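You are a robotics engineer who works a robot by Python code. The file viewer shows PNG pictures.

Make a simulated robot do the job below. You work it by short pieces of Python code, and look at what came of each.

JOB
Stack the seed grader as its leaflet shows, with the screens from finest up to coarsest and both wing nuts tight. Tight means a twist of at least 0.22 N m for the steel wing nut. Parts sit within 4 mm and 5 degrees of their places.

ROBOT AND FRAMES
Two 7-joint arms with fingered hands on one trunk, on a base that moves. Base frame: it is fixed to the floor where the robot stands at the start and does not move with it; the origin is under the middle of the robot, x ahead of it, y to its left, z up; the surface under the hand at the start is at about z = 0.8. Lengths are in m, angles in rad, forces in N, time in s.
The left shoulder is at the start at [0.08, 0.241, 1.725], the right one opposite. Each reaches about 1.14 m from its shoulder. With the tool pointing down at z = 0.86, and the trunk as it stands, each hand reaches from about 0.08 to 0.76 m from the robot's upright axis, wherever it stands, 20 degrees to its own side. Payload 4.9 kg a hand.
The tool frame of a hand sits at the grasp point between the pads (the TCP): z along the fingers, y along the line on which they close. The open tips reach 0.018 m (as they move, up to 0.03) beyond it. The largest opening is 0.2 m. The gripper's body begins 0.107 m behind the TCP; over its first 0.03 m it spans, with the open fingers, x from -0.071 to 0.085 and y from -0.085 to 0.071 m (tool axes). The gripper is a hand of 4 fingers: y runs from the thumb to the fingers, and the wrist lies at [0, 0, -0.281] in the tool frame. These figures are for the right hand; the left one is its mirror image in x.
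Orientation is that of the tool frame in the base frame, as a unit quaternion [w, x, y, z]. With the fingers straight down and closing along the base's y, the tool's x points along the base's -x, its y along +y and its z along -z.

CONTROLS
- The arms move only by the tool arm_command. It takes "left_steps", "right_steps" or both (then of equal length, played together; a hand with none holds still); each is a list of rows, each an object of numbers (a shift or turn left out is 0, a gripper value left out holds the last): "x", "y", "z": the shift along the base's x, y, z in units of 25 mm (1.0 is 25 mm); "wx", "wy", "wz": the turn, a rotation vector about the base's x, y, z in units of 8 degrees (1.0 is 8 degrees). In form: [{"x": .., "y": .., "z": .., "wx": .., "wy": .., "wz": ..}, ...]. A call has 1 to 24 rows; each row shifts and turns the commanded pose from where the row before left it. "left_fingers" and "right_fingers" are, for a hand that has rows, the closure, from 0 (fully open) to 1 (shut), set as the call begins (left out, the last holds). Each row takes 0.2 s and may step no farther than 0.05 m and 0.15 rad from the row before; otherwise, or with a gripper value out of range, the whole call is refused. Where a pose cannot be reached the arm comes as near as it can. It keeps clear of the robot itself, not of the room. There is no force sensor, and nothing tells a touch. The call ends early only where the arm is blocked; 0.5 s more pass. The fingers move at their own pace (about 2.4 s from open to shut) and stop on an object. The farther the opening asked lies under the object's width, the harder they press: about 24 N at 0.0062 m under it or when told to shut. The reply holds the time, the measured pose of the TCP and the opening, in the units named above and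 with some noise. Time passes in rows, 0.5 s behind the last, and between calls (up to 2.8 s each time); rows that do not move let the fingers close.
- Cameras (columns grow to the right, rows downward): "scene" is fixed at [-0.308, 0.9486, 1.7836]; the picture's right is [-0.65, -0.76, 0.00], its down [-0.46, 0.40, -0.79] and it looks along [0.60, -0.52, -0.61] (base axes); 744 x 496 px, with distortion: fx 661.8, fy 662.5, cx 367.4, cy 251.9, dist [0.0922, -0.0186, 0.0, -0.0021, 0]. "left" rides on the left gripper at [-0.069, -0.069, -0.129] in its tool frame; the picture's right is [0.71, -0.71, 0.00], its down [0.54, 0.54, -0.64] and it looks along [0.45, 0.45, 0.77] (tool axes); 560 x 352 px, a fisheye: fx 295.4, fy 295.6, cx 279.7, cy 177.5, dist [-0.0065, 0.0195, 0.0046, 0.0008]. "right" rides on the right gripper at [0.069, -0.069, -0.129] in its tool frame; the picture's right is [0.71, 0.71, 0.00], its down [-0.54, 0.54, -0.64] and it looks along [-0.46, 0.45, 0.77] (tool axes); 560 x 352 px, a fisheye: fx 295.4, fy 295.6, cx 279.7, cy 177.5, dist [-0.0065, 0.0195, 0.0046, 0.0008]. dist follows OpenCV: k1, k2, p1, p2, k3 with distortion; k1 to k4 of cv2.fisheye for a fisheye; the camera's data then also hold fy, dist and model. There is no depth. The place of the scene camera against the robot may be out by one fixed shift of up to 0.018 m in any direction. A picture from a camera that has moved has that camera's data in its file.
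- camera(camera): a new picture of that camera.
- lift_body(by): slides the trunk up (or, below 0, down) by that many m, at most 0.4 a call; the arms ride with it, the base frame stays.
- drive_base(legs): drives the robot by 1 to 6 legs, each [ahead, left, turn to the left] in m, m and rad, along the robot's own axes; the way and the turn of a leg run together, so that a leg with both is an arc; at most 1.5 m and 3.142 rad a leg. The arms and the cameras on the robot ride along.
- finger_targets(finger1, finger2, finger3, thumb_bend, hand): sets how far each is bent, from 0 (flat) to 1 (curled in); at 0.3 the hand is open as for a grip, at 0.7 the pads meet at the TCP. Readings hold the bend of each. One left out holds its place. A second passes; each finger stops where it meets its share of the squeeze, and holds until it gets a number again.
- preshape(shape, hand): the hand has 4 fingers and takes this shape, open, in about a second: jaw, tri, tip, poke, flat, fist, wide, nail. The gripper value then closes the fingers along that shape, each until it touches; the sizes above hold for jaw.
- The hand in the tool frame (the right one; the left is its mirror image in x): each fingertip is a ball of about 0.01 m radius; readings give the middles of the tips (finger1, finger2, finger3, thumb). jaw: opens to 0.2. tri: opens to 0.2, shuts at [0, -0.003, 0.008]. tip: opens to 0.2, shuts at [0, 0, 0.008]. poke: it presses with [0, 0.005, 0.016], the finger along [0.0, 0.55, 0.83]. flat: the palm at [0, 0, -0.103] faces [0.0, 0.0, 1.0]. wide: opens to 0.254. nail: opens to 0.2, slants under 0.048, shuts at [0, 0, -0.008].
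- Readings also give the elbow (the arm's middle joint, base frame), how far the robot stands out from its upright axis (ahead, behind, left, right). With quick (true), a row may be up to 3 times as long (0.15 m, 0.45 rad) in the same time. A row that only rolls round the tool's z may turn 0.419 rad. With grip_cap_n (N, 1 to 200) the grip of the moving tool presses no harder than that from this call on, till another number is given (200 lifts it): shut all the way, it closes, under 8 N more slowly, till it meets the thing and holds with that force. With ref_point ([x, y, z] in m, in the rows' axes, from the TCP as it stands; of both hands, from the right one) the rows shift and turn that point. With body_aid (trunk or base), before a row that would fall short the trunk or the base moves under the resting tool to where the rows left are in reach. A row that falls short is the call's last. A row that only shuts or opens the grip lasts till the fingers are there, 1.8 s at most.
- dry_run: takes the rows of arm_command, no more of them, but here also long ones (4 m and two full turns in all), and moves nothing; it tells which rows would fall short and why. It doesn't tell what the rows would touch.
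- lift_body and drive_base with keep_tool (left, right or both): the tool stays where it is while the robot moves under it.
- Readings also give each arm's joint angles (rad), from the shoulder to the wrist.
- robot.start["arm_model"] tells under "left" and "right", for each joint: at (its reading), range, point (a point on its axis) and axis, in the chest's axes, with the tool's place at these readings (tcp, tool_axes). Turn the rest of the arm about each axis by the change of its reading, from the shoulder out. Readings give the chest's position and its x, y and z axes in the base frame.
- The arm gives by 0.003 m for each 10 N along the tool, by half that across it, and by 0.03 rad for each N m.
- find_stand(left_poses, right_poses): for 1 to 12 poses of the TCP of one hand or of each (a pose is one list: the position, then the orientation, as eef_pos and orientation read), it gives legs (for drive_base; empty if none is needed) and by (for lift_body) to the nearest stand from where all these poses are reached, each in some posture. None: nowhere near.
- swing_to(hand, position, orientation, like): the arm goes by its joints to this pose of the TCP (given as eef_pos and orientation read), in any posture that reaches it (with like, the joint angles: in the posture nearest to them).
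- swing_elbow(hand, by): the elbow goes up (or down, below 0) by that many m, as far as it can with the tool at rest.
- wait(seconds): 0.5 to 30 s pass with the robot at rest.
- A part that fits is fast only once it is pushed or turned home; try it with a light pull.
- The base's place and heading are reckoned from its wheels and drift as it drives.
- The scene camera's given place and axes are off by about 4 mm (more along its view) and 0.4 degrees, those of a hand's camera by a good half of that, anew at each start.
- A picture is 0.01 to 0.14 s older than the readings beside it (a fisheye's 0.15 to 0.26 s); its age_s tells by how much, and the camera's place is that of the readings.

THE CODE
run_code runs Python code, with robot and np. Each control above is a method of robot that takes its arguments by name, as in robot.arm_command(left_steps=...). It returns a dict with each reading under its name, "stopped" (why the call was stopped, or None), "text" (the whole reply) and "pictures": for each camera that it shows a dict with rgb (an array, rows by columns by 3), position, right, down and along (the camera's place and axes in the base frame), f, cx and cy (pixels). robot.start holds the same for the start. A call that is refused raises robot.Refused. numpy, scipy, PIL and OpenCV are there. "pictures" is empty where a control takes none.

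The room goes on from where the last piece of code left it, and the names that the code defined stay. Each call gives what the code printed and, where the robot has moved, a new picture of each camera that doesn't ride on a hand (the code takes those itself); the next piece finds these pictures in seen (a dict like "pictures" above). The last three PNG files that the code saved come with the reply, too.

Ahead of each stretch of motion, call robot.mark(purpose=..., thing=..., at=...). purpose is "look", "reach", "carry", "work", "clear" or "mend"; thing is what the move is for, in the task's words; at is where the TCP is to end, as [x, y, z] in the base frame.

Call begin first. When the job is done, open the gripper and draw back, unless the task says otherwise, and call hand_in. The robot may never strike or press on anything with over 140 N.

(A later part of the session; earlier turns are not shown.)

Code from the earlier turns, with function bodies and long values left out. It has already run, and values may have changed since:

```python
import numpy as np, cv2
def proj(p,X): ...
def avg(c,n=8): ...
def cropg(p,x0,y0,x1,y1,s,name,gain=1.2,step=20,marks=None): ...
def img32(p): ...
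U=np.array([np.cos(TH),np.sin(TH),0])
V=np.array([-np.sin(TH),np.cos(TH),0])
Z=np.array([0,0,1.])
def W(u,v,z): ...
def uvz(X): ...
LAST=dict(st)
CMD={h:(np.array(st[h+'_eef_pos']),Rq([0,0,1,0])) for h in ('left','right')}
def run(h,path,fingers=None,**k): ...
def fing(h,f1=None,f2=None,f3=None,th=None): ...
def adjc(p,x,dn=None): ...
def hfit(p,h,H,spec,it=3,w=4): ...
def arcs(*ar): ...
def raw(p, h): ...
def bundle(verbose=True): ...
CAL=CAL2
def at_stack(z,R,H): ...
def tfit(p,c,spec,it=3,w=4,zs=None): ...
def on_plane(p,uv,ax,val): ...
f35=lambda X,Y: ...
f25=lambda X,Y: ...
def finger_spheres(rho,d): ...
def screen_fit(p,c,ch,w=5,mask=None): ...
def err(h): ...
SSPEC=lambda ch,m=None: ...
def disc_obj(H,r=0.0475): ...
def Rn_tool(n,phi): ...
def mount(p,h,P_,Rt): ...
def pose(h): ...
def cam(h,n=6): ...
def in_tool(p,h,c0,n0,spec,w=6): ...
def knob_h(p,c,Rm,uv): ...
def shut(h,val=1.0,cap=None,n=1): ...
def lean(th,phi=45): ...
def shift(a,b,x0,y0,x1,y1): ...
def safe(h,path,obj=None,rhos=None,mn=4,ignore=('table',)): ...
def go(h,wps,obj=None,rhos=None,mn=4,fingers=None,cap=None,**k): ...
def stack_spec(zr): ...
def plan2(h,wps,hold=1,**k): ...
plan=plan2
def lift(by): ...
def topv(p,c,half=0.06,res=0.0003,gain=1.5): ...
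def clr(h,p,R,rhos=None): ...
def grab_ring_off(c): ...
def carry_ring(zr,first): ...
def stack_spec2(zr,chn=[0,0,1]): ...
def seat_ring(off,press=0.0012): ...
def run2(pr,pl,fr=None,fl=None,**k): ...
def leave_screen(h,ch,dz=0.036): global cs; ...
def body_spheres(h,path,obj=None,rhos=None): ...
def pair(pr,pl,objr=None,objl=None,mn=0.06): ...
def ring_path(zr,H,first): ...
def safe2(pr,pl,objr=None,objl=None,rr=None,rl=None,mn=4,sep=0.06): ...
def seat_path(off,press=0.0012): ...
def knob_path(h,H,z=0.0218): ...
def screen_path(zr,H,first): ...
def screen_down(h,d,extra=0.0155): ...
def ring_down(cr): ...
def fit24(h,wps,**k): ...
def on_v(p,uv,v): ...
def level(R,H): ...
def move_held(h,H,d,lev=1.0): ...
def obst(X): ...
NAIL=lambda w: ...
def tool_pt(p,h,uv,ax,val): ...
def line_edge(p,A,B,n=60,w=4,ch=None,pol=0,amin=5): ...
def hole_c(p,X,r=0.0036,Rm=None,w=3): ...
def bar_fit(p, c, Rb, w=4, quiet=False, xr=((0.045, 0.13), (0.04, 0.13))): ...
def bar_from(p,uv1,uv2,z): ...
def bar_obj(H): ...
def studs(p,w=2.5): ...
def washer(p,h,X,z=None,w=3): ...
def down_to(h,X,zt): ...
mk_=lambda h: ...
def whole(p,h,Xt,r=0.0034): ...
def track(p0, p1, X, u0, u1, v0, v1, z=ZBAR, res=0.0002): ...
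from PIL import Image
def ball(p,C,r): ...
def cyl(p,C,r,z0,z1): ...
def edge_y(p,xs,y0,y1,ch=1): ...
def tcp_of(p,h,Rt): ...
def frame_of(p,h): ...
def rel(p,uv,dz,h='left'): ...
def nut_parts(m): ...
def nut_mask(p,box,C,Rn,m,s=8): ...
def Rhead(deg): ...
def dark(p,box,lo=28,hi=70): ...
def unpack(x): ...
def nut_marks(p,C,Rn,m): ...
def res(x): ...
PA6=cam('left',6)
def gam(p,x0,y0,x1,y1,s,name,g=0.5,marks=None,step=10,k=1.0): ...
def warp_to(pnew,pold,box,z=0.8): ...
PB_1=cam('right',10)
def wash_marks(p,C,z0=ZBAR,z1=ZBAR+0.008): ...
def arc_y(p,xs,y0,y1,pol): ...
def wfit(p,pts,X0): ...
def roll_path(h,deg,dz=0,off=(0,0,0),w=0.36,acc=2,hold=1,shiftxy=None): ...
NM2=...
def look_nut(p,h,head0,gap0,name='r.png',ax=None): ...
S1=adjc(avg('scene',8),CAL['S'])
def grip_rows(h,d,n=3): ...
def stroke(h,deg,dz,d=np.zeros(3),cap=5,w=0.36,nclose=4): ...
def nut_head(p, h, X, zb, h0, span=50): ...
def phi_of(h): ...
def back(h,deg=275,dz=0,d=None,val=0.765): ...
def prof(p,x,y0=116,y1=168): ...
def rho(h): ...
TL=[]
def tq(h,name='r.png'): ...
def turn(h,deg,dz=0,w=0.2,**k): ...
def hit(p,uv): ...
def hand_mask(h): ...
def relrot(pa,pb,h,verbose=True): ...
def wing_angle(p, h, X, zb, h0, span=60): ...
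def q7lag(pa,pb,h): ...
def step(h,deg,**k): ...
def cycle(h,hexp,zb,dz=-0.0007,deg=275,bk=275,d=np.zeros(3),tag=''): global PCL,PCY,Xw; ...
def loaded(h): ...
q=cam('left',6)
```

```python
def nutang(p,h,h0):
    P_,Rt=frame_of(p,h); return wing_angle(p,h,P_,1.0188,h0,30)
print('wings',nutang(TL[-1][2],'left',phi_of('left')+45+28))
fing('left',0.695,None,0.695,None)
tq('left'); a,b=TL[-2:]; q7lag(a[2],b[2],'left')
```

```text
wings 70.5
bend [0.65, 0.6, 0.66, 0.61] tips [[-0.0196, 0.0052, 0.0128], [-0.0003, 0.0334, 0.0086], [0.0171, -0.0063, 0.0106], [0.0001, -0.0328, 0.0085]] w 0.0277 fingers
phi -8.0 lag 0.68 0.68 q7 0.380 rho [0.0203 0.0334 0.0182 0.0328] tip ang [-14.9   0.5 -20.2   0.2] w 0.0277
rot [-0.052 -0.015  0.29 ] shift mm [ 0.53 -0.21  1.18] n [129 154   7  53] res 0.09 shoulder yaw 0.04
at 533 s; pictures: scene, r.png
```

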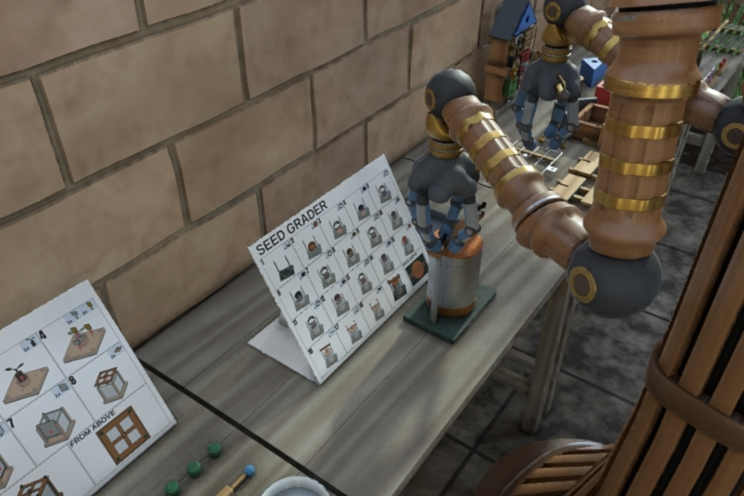

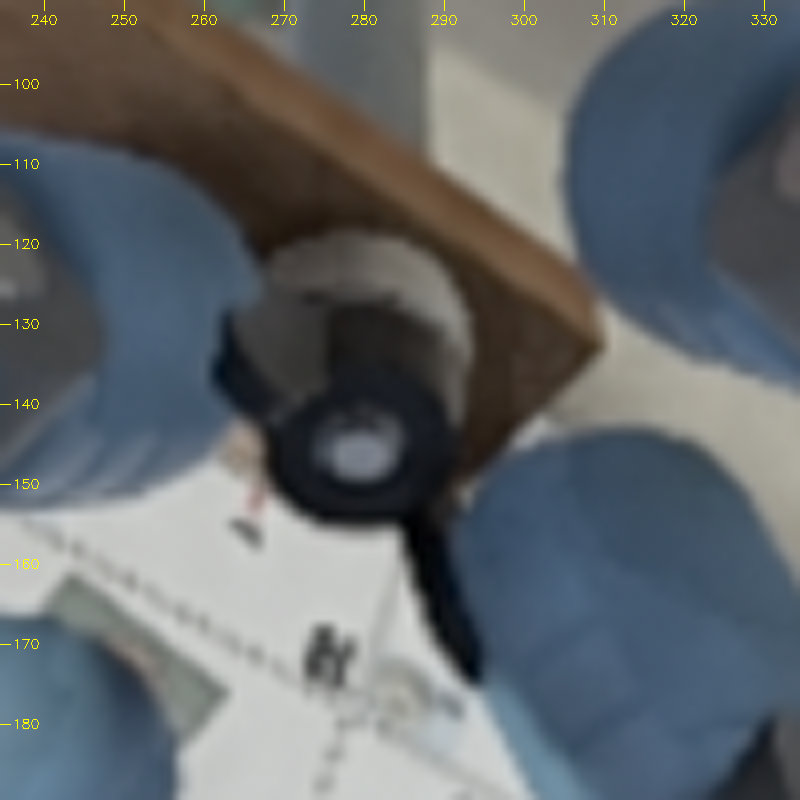

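```python
step('left',12); print('wings',nutang(TL[-1][2],'left',phi_of('left')+45+35))
```

```text
phi -20.0 lag 0.76 0.77 q7 0.187 rho [0.0194 0.0334 0.0179 0.0328] tip ang [-18.    0.5 -25.4   0.2] w 0.0282
[[-0.0185, 0.006, 0.0113], [-0.0003, 0.0334, 0.0086], [0.0162, -0.0077, 0.0112], [0.0001, -0.0328, 0.0085]]
rot [  0.084  -0.119 -11.832] shift mm [-0.22  0.35 -0.28] n [41 54  0  7] res 0.15 shoulder yaw -0.07
extra lag 0.168 deg (0.233 at the wrist) = 0.14 Nm
plate shift px (np.float64(0.0), np.float64(0.0), 1.0) (np.float64(0.0), np.float64(0.0), 1.0)
wings 61.999999999999986
at 534 s; pictures: scene, r.png
```

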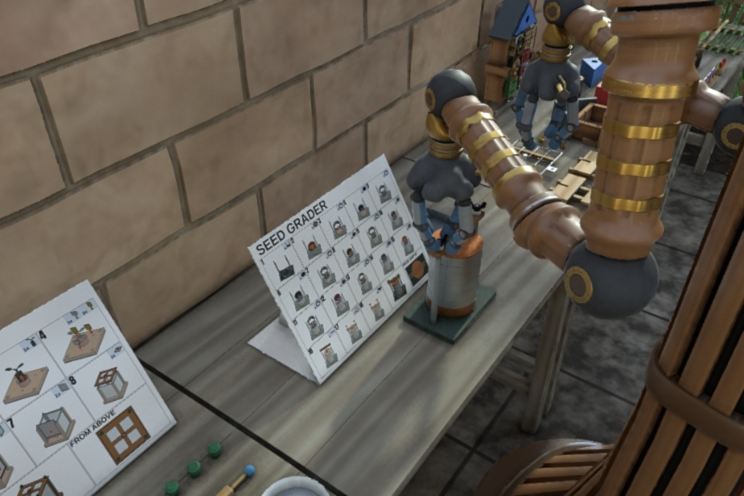

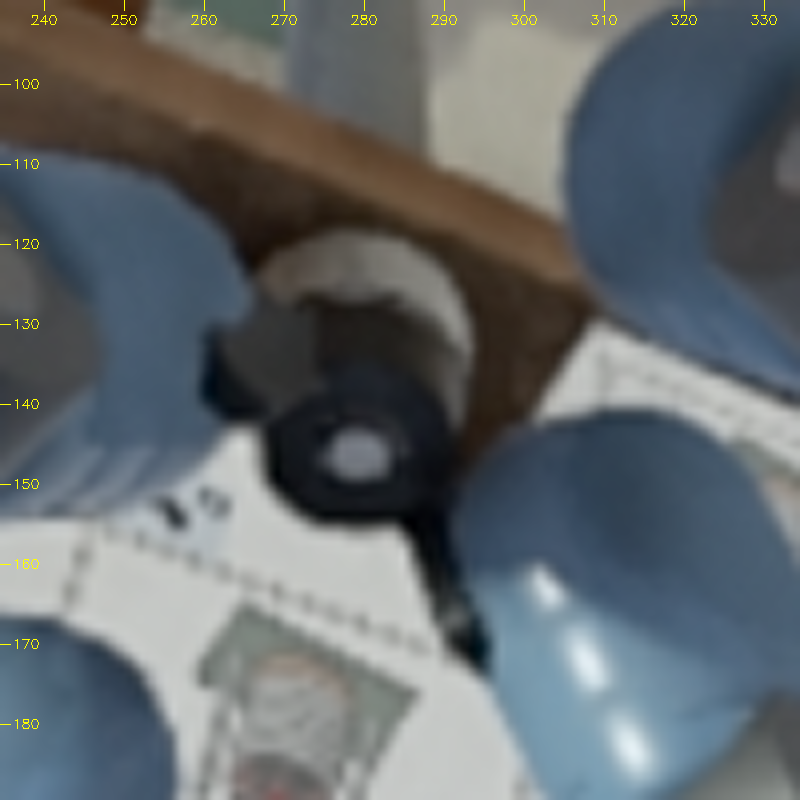

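```python
step('left',12); print('wings',nutang(TL[-1][2],'left',phi_of('left')+45+38))
```

```text
phi -32.0 lag 0.94 0.87 q7 0.003 rho [0.0188 0.0334 0.017  0.0328] tip ang [-19.2   0.5 -32.8   0.2] w 0.0294
[[-0.0178, 0.0062, 0.0113], [-0.0003, 0.0334, 0.0086], [0.0143, -0.0092, 0.01], [0.0001, -0.0328, 0.0085]]
rot [-6.0000e-03  3.9000e-02 -1.1563e+01] shift mm [-0.45  1.18 -2.2 ] n [ 9 59  5  0] res 0.27 shoulder yaw 0.01
extra lag 0.437 deg (0.426 at the wrist) = 0.25 Nm
plate shift px (np.float64(0.0), np.float64(0.0), 1.0) (np.float64(0.0), np.float64(0.0), 1.0)
wings 51.49999999999999
at 535 s; pictures: scene, r.png
```

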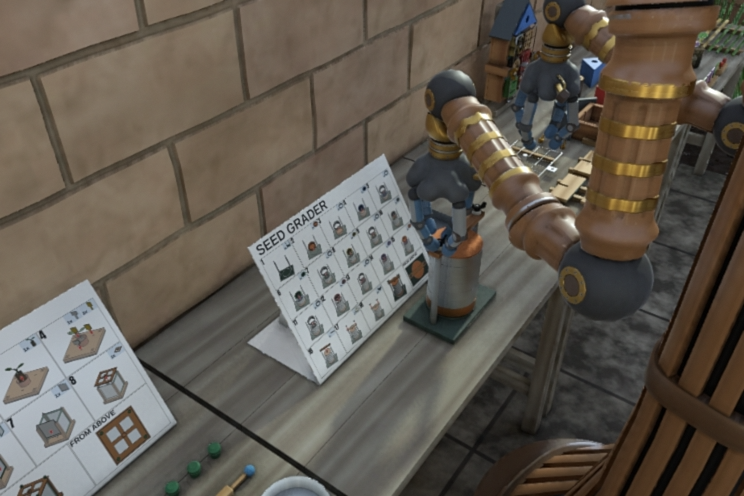

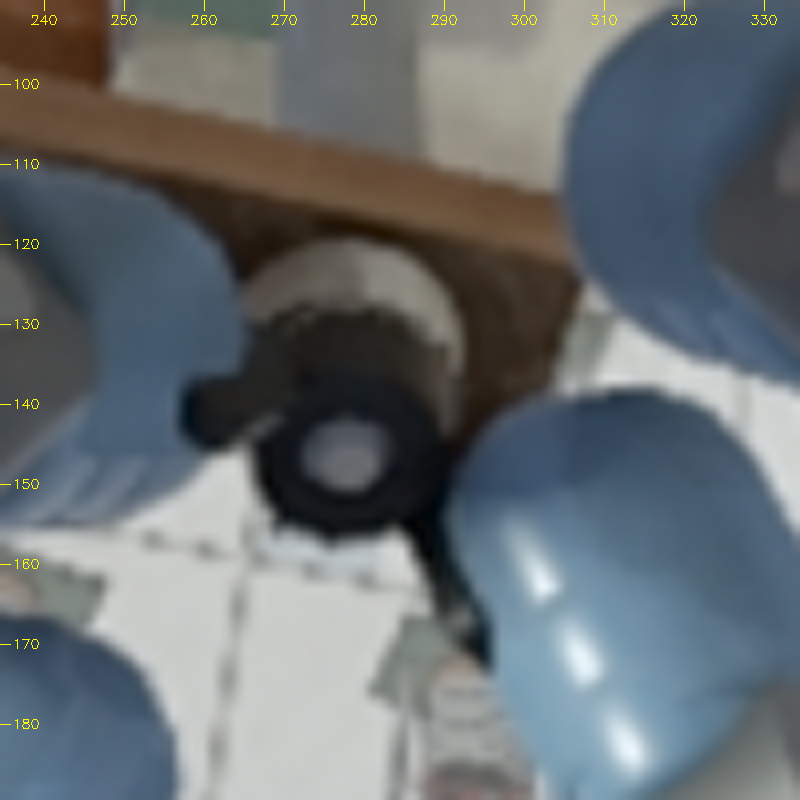

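```python
robot.mark(purpose='clear',thing='left wing nut',at=CMD['left'][0].tolist())
shut('left',0.765,n=2)
PRel3=tq('left'); r_,yaw=q7lag(TL[-2][2],PRel3,'left'); print('spring %.3f deg, at the wrist %.3f = %.2f Nm'%(r_,r_-yaw,np.radians(yaw-r_)/0.03))
Xw,pts=look_nut(PRel3,'left',0,0); print('wings',wing_angle(PRel3,'left',Xw,1.0188,52,30))
cropg(PRel3,0,0,560,352,2,'full.png',gain=1.1,step=0)
```

```text
left t 536.3 uvz [0.4262 0.0926 1.0392] err mm [-0.4 -3.7  4.5] rot err deg [-0.02  0.36  0.21] w 0.0392
  bend [0.65, 0.59, 0.67, 0.59] tips [[-0.0203, 0.0078, 0.0093], [-0.0001, 0.037, 0.0073], [0.0171, -0.0122, 0.0088], [-0.0001, -0.0368, 0.0079]]
  q [-0.609, -0.319, 0.34, 2.15, 0.112, -1.85, -0.005] elbow [0.0031, 0.3108, 1.2475] chest z 1.6839
phi -32.0 lag 0.21 0.25 q7 -0.005 rho [0.0217 0.037  0.021  0.0368] tip ang [-21.    0.2 -35.5  -0.2] w 0.0392
rot [ 0.082  0.016 -0.846] shift mm [ 0.28 -0.39 -1.33] n [ 13 226  21   1] res 0.2 shoulder yaw -0.11
spring -0.846 deg, at the wrist -0.738 = 0.43 Nm
washer [0.426  0.0933 1.0103] in tool [0.0002 0.0002 0.0291] 30 0.15
wings 56.5
at 536 s; pictures: scene, r.png, full.png
```

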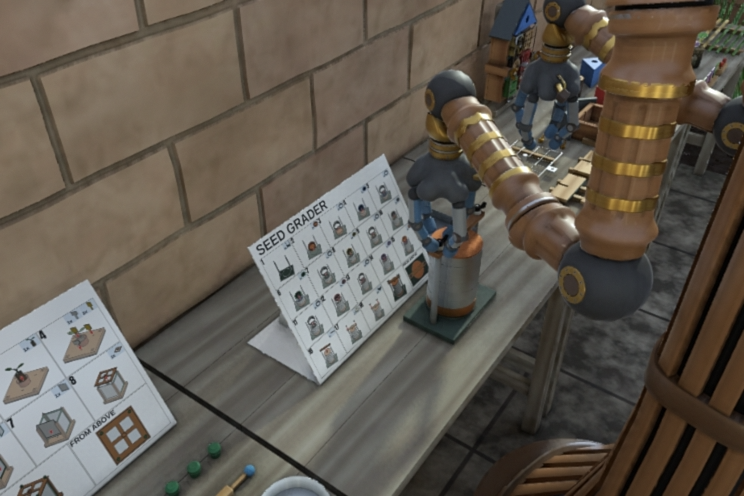

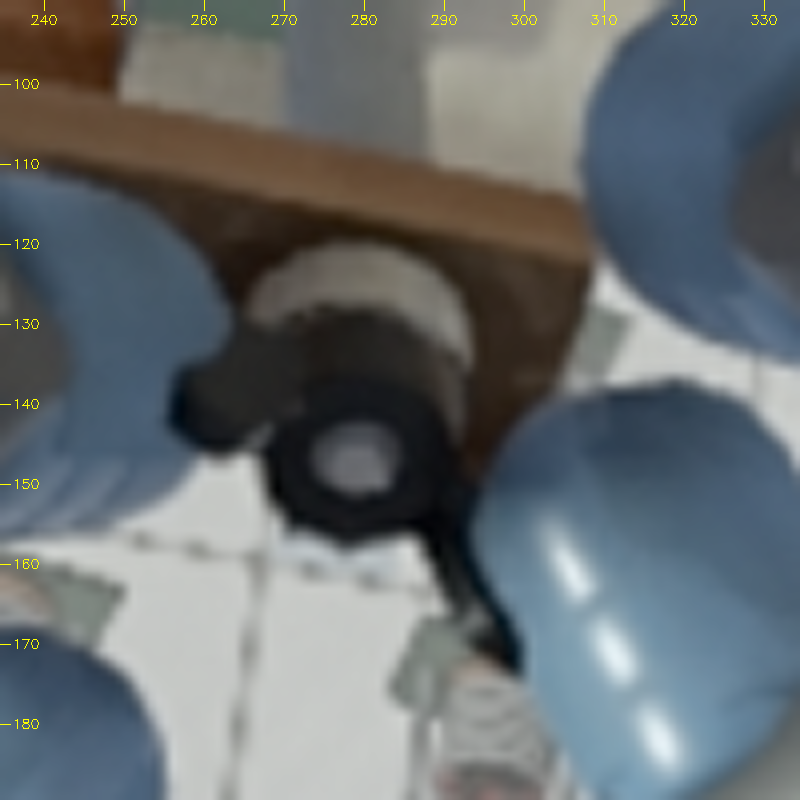

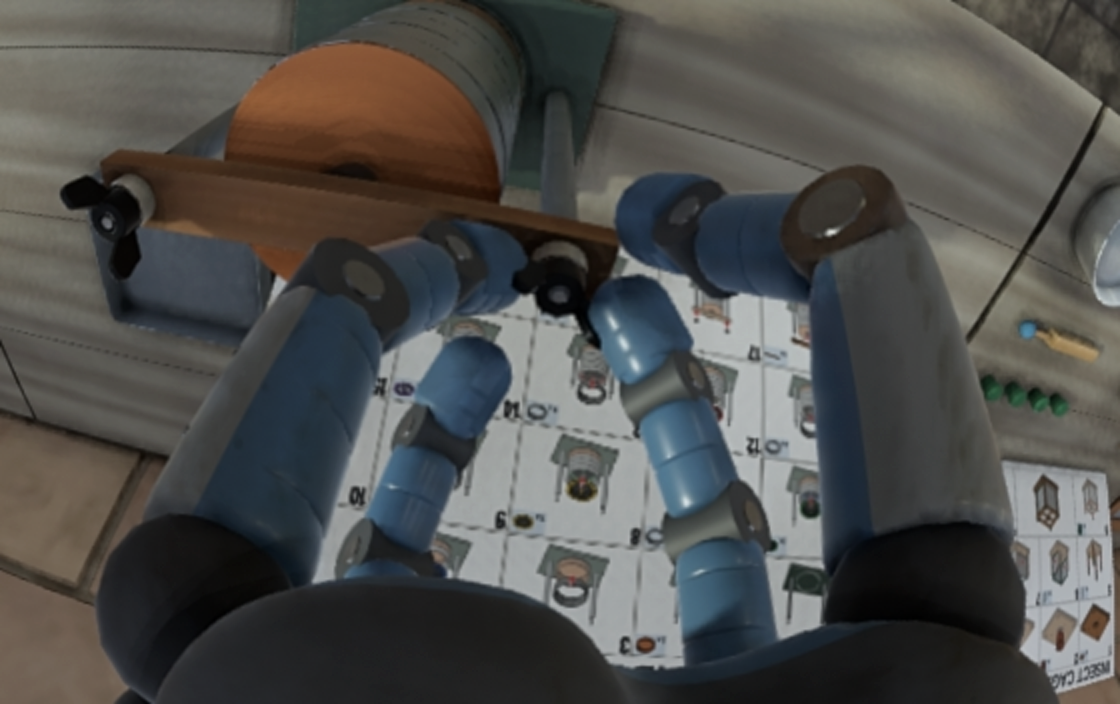

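```python
shut('left',0.62,n=3)
PRel4=tq('left'); r_,yaw=q7lag(PRel3,PRel4,'left')
Xw,pts=look_nut(PRel4,'left',0,0); print('wings',wing_angle(PRel4,'left',Xw,1.0188,52,30))
cropg(PRel4,0,20,360,200,3,'full.png',gain=1.5,step=0)
```

```text
left t 537.5 uvz [0.4264 0.0926 1.0392] err mm [-0.1 -3.6  4.5] rot err deg [-0.02  0.36  0.21] w 0.0764
  bend [0.55, 0.55, 0.55, 0.55] tips [[-0.0478, 0.0001, 0.0078], [-0.0004, 0.0476, 0.0082], [0.0483, 0.0, 0.0084], [0.0002, -0.0481, 0.0079]]
  q [-0.609, -0.319, 0.34, 2.15, 0.112, -1.85, -0.007] elbow [0.0031, 0.3108, 1.2475] chest z 1.684
phi -32.0 lag 0.21 0.19 q7 -0.007 rho [0.0478 0.0476 0.0483 0.0481] tip ang [-0.1  0.5  0.   0.2] w 0.0764
rot [-0.015 -0.004 -0.128] shift mm [ 0.05 -0.06 -0.29] n [ 10 159  20   0] res 0.09 shoulder yaw 0.00
washer [0.4263 0.0936 1.0103] in tool [0.0005 0.0003 0.0291] 30 0.12
wings 63.5
at 538 s; pictures: scene, r.png, full.png
```

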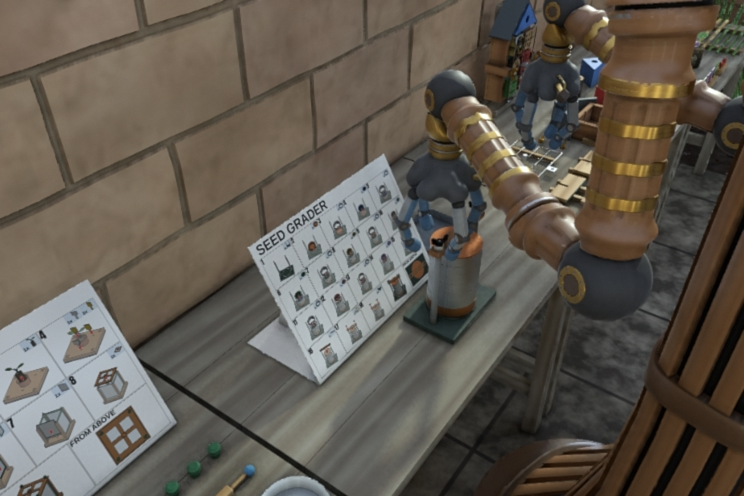

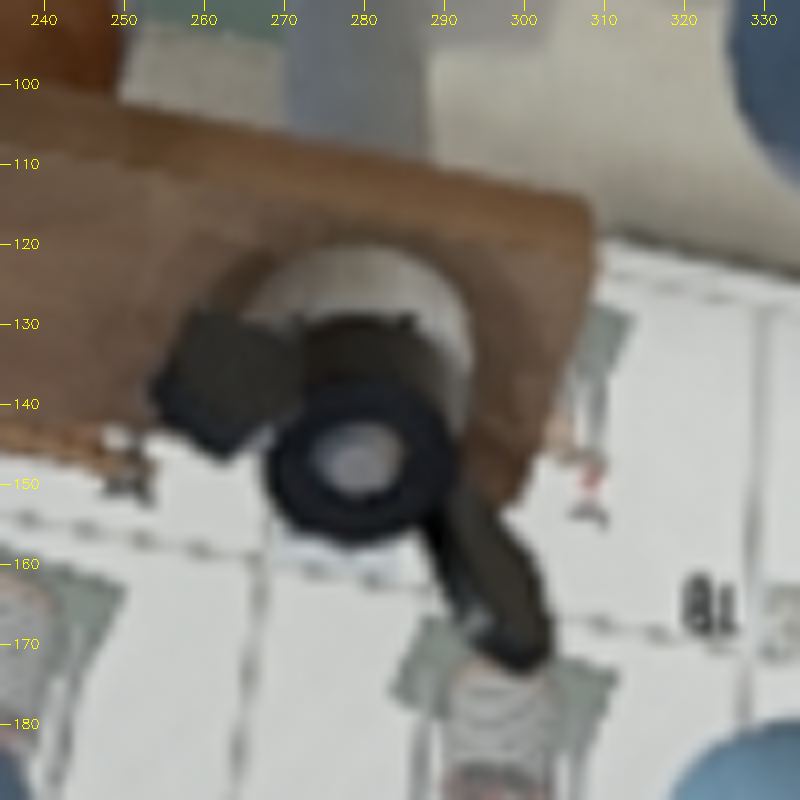

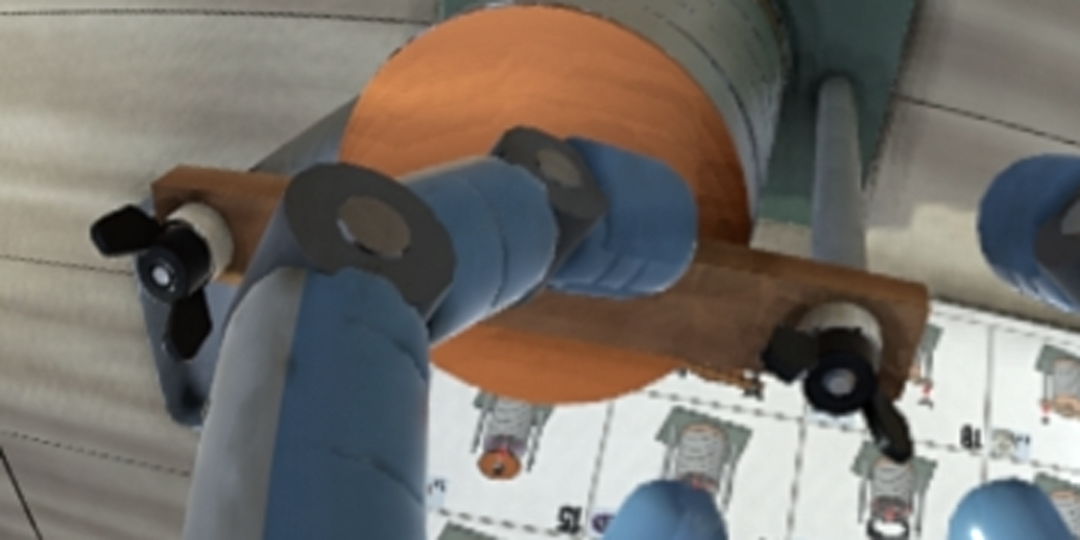

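```python
c0=CMD['left'][0]
pl=plan('left',[(c0+Z*0.04,None),(W(0.41,0.20,1.075),None),(W(0.40,0.35,1.07),None)],v=0.035,rnd=0.012,hold=2)
safe('left',pl,rhos=[0.049]*4)
print([uvz(p[0]).round(3).tolist() for p in pl[:6]])
robot.mark(purpose='clear',thing='seed grader',at=pl[-1][0].tolist())
run('left',pl)
SF=adjc(avg('scene',16),CAL['S']); cropg(SF,390,185,510,350,6,'s.png',gain=1.4,step=20)
PF=cam('left',10); cropg(PF,0,0,560,352,2,'l.png',gain=1.3,step=0)
PG=cam('right',10); cropg(PG,0,0,560,352,2,'r.png',gain=1.2,step=0)
```

```text
clear: {'hand-postA': (35, 1), 'hand-stack': (39, 1)} rows 13 q4 min 2.16 q6 -1.94..-1.85 q7 -0.78..-0.02
[[0.427, 0.096, 1.035], [0.427, 0.096, 1.046], [0.426, 0.097, 1.067], [0.422, 0.122, 1.075], [0.417, 0.154, 1.075], [0.412, 0.186, 1.075]]
left t 541.0 uvz [0.4005 0.3478 1.0723] err mm [ 0.5 -2.2  2.3] rot err deg [-0.09  0.21  0.21] w 0.0763
  bend [0.55, 0.55, 0.55, 0.55] tips [[-0.0478, 0.0001, 0.0078], [-0.0004, 0.0476, 0.0082], [0.0483, 0.0, 0.0084], [0.0002, -0.0481, 0.0079]]
  q [-0.442, -0.545, 0.768, 2.26, 0.382, -1.833, -0.466] elbow [-0.0958, 0.3531, 1.287] chest z 1.6831
at 541 s; pictures: scene, s.png, l.png, r.png
```

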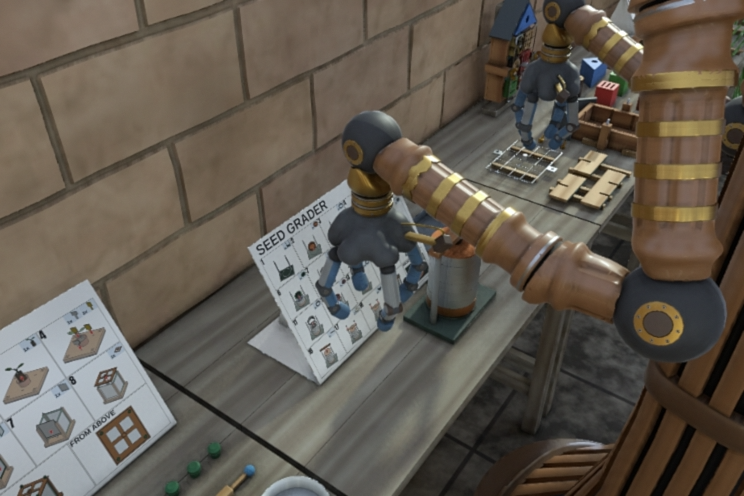

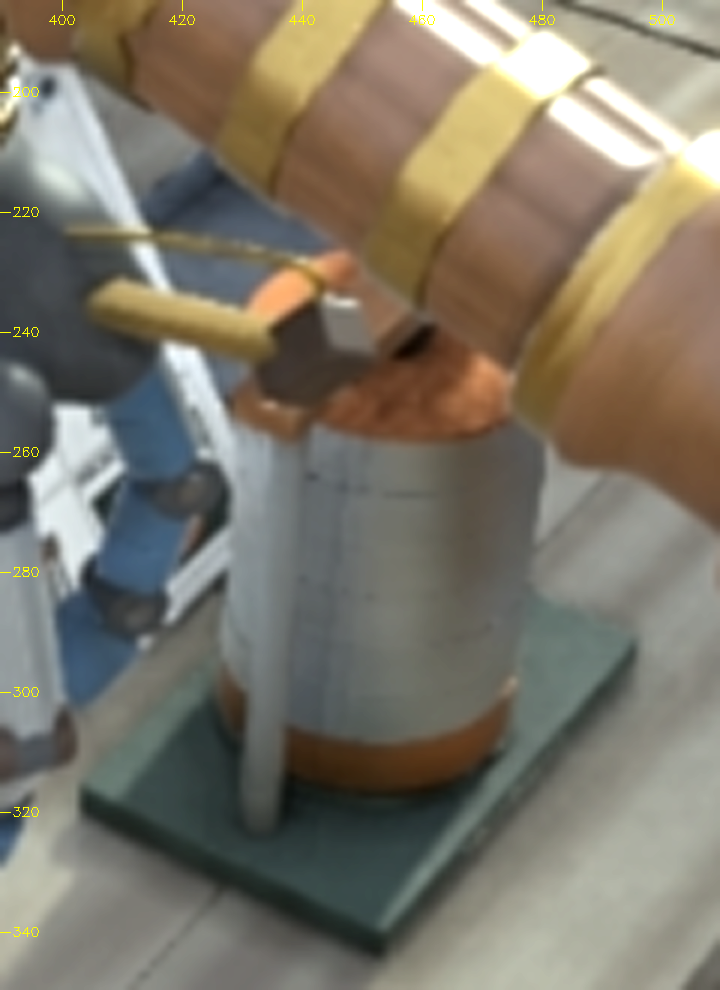

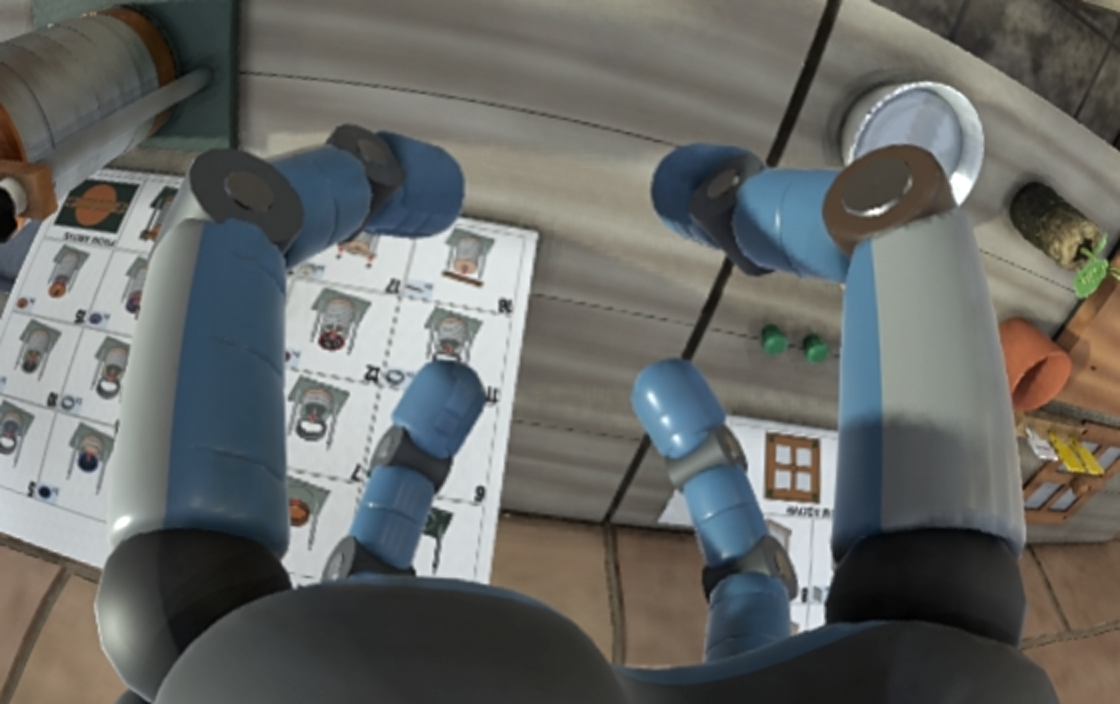

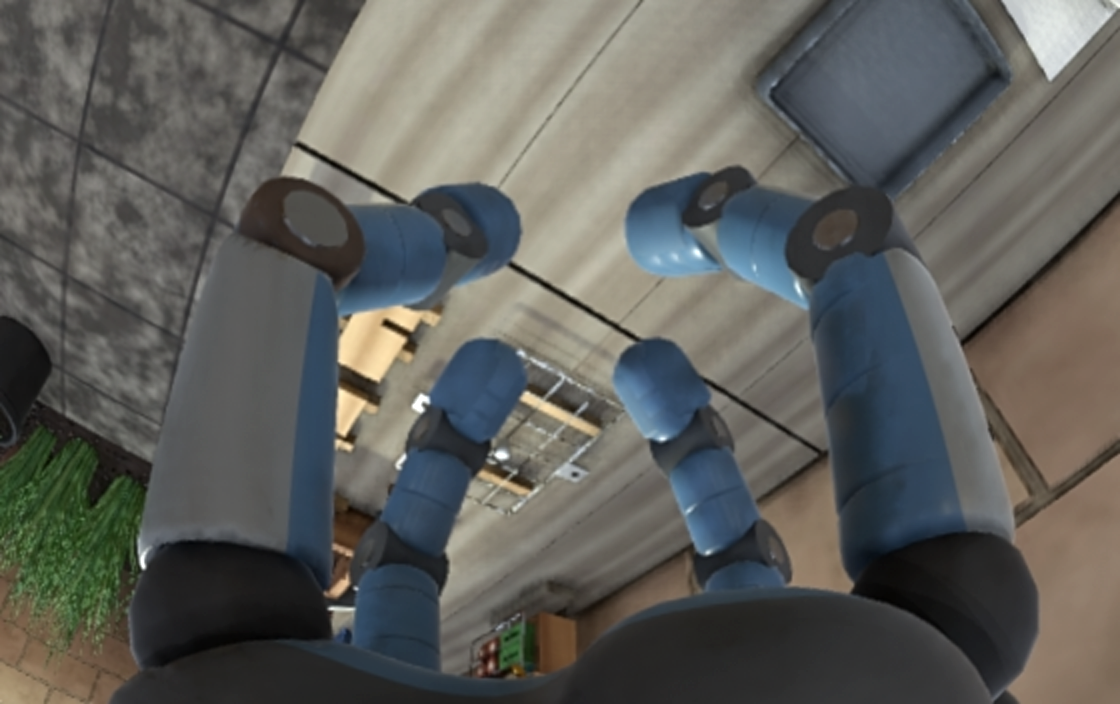

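```python
def leaf_view(p,v0,v1,s0,s1,res=0.0004):
    vs=np.arange(v1,v0,-res); ss=np.arange(s1,s0,-res); Vv,Ss=np.meshgrid(vs,ss); L=np.hypot(0.147,0.266)
    X=np.array([W(0.518,0,0.8)])+Vv.reshape(-1,1)*V+Ss.reshape(-1,1)*(0.147*U+0.266*Z)/L
    uv=proj(p,X).astype(np.float32).reshape(len(ss),len(vs),2); return cv2.remap(img32(p),uv[...,0],uv[...,1],cv2.INTER_CUBIC)
ims=[leaf_view(p,-0.065,0.365,0.0,0.085) for p in (PB_1,PA6,PRel4,PF)]
Image.fromarray(np.clip(np.vstack(ims)*1.2,0,255).astype(np.uint8)).save('leaf.png')
XB=np.r_[W(0.4275,-0.0555,0)[:2],0]
for p in (PRel3,PRel4): print('right nut wings',wing_angle(p,'left',XB,1.0188,34,40))
gam(PRel4,15,65,95,145,10,'b.png',g=0.7,k=1.2,marks=[(nut_marks(PRel4,XB+Z*1.0188,Rhead(34),NM2),(0,255,0))])
print('plate',shift(S1,SF,440,325,470,346),shift(S1,SF,478,280,500,305),'stack',shift(S1,SF,440,290,480,320))
```

```text
right nut wings 31.0
right nut wings 33.0
plate (np.float64(-0.12), np.float64(0.0), 1.0) (np.float64(0.12), np.float64(-0.12), 0.97) stack (np.float64(0.0), np.float64(0.0), 1.0)
at 541 s; pictures: leaf.png, b.png
```

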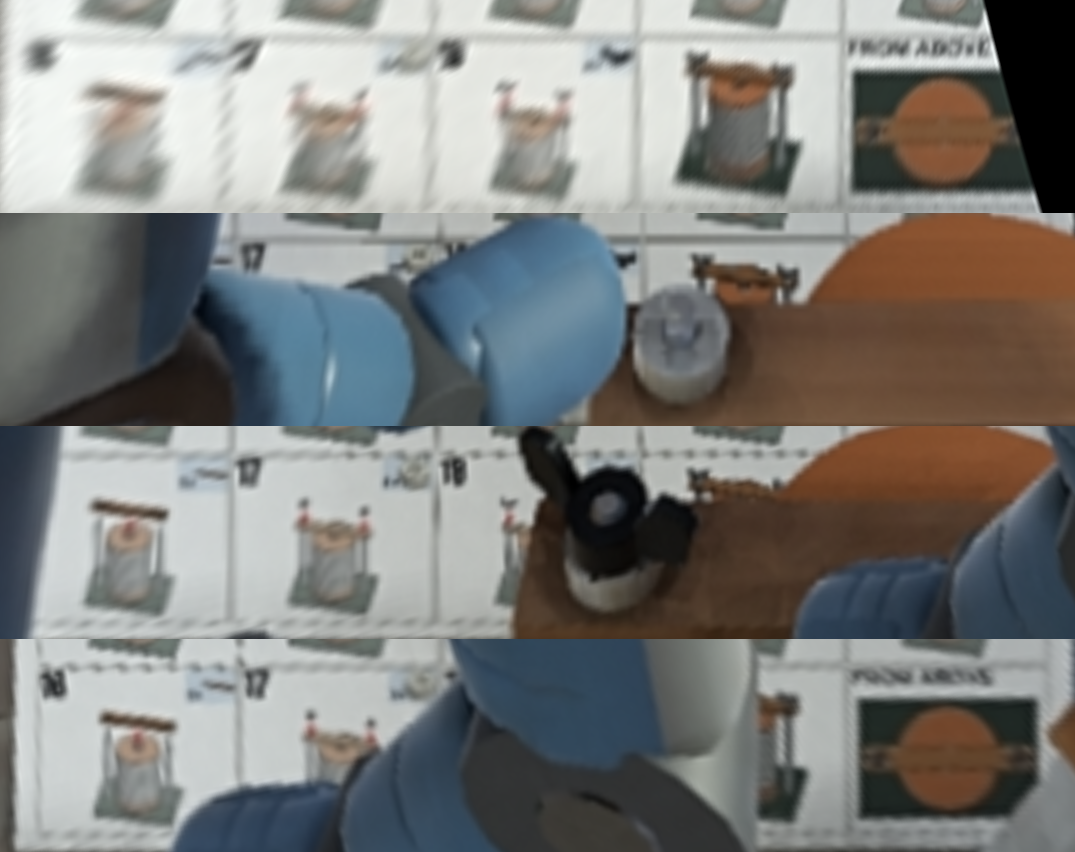

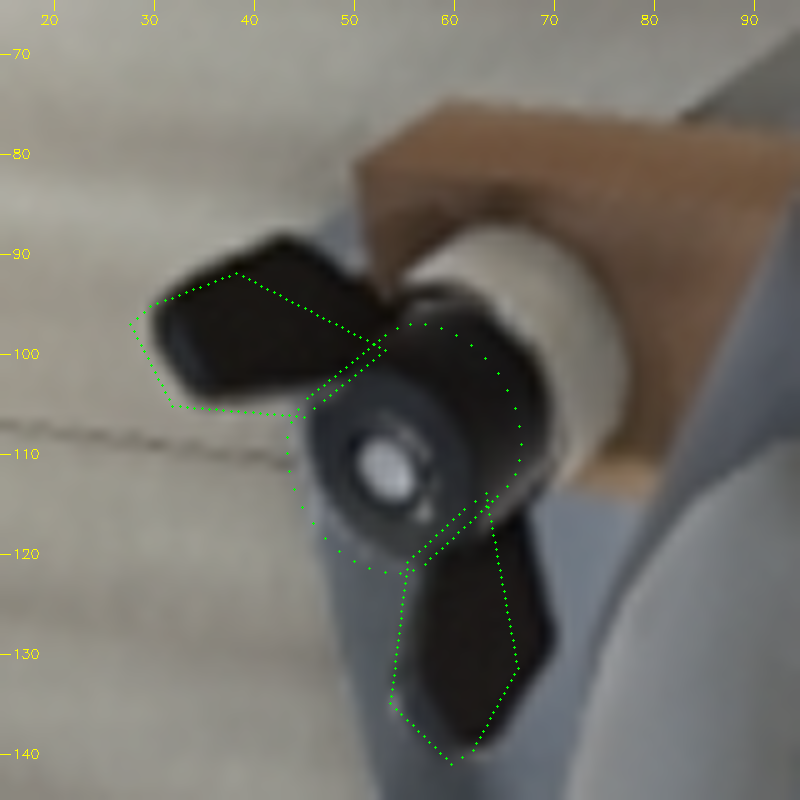

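Request:
hand_in()

```text
Handed in.
```

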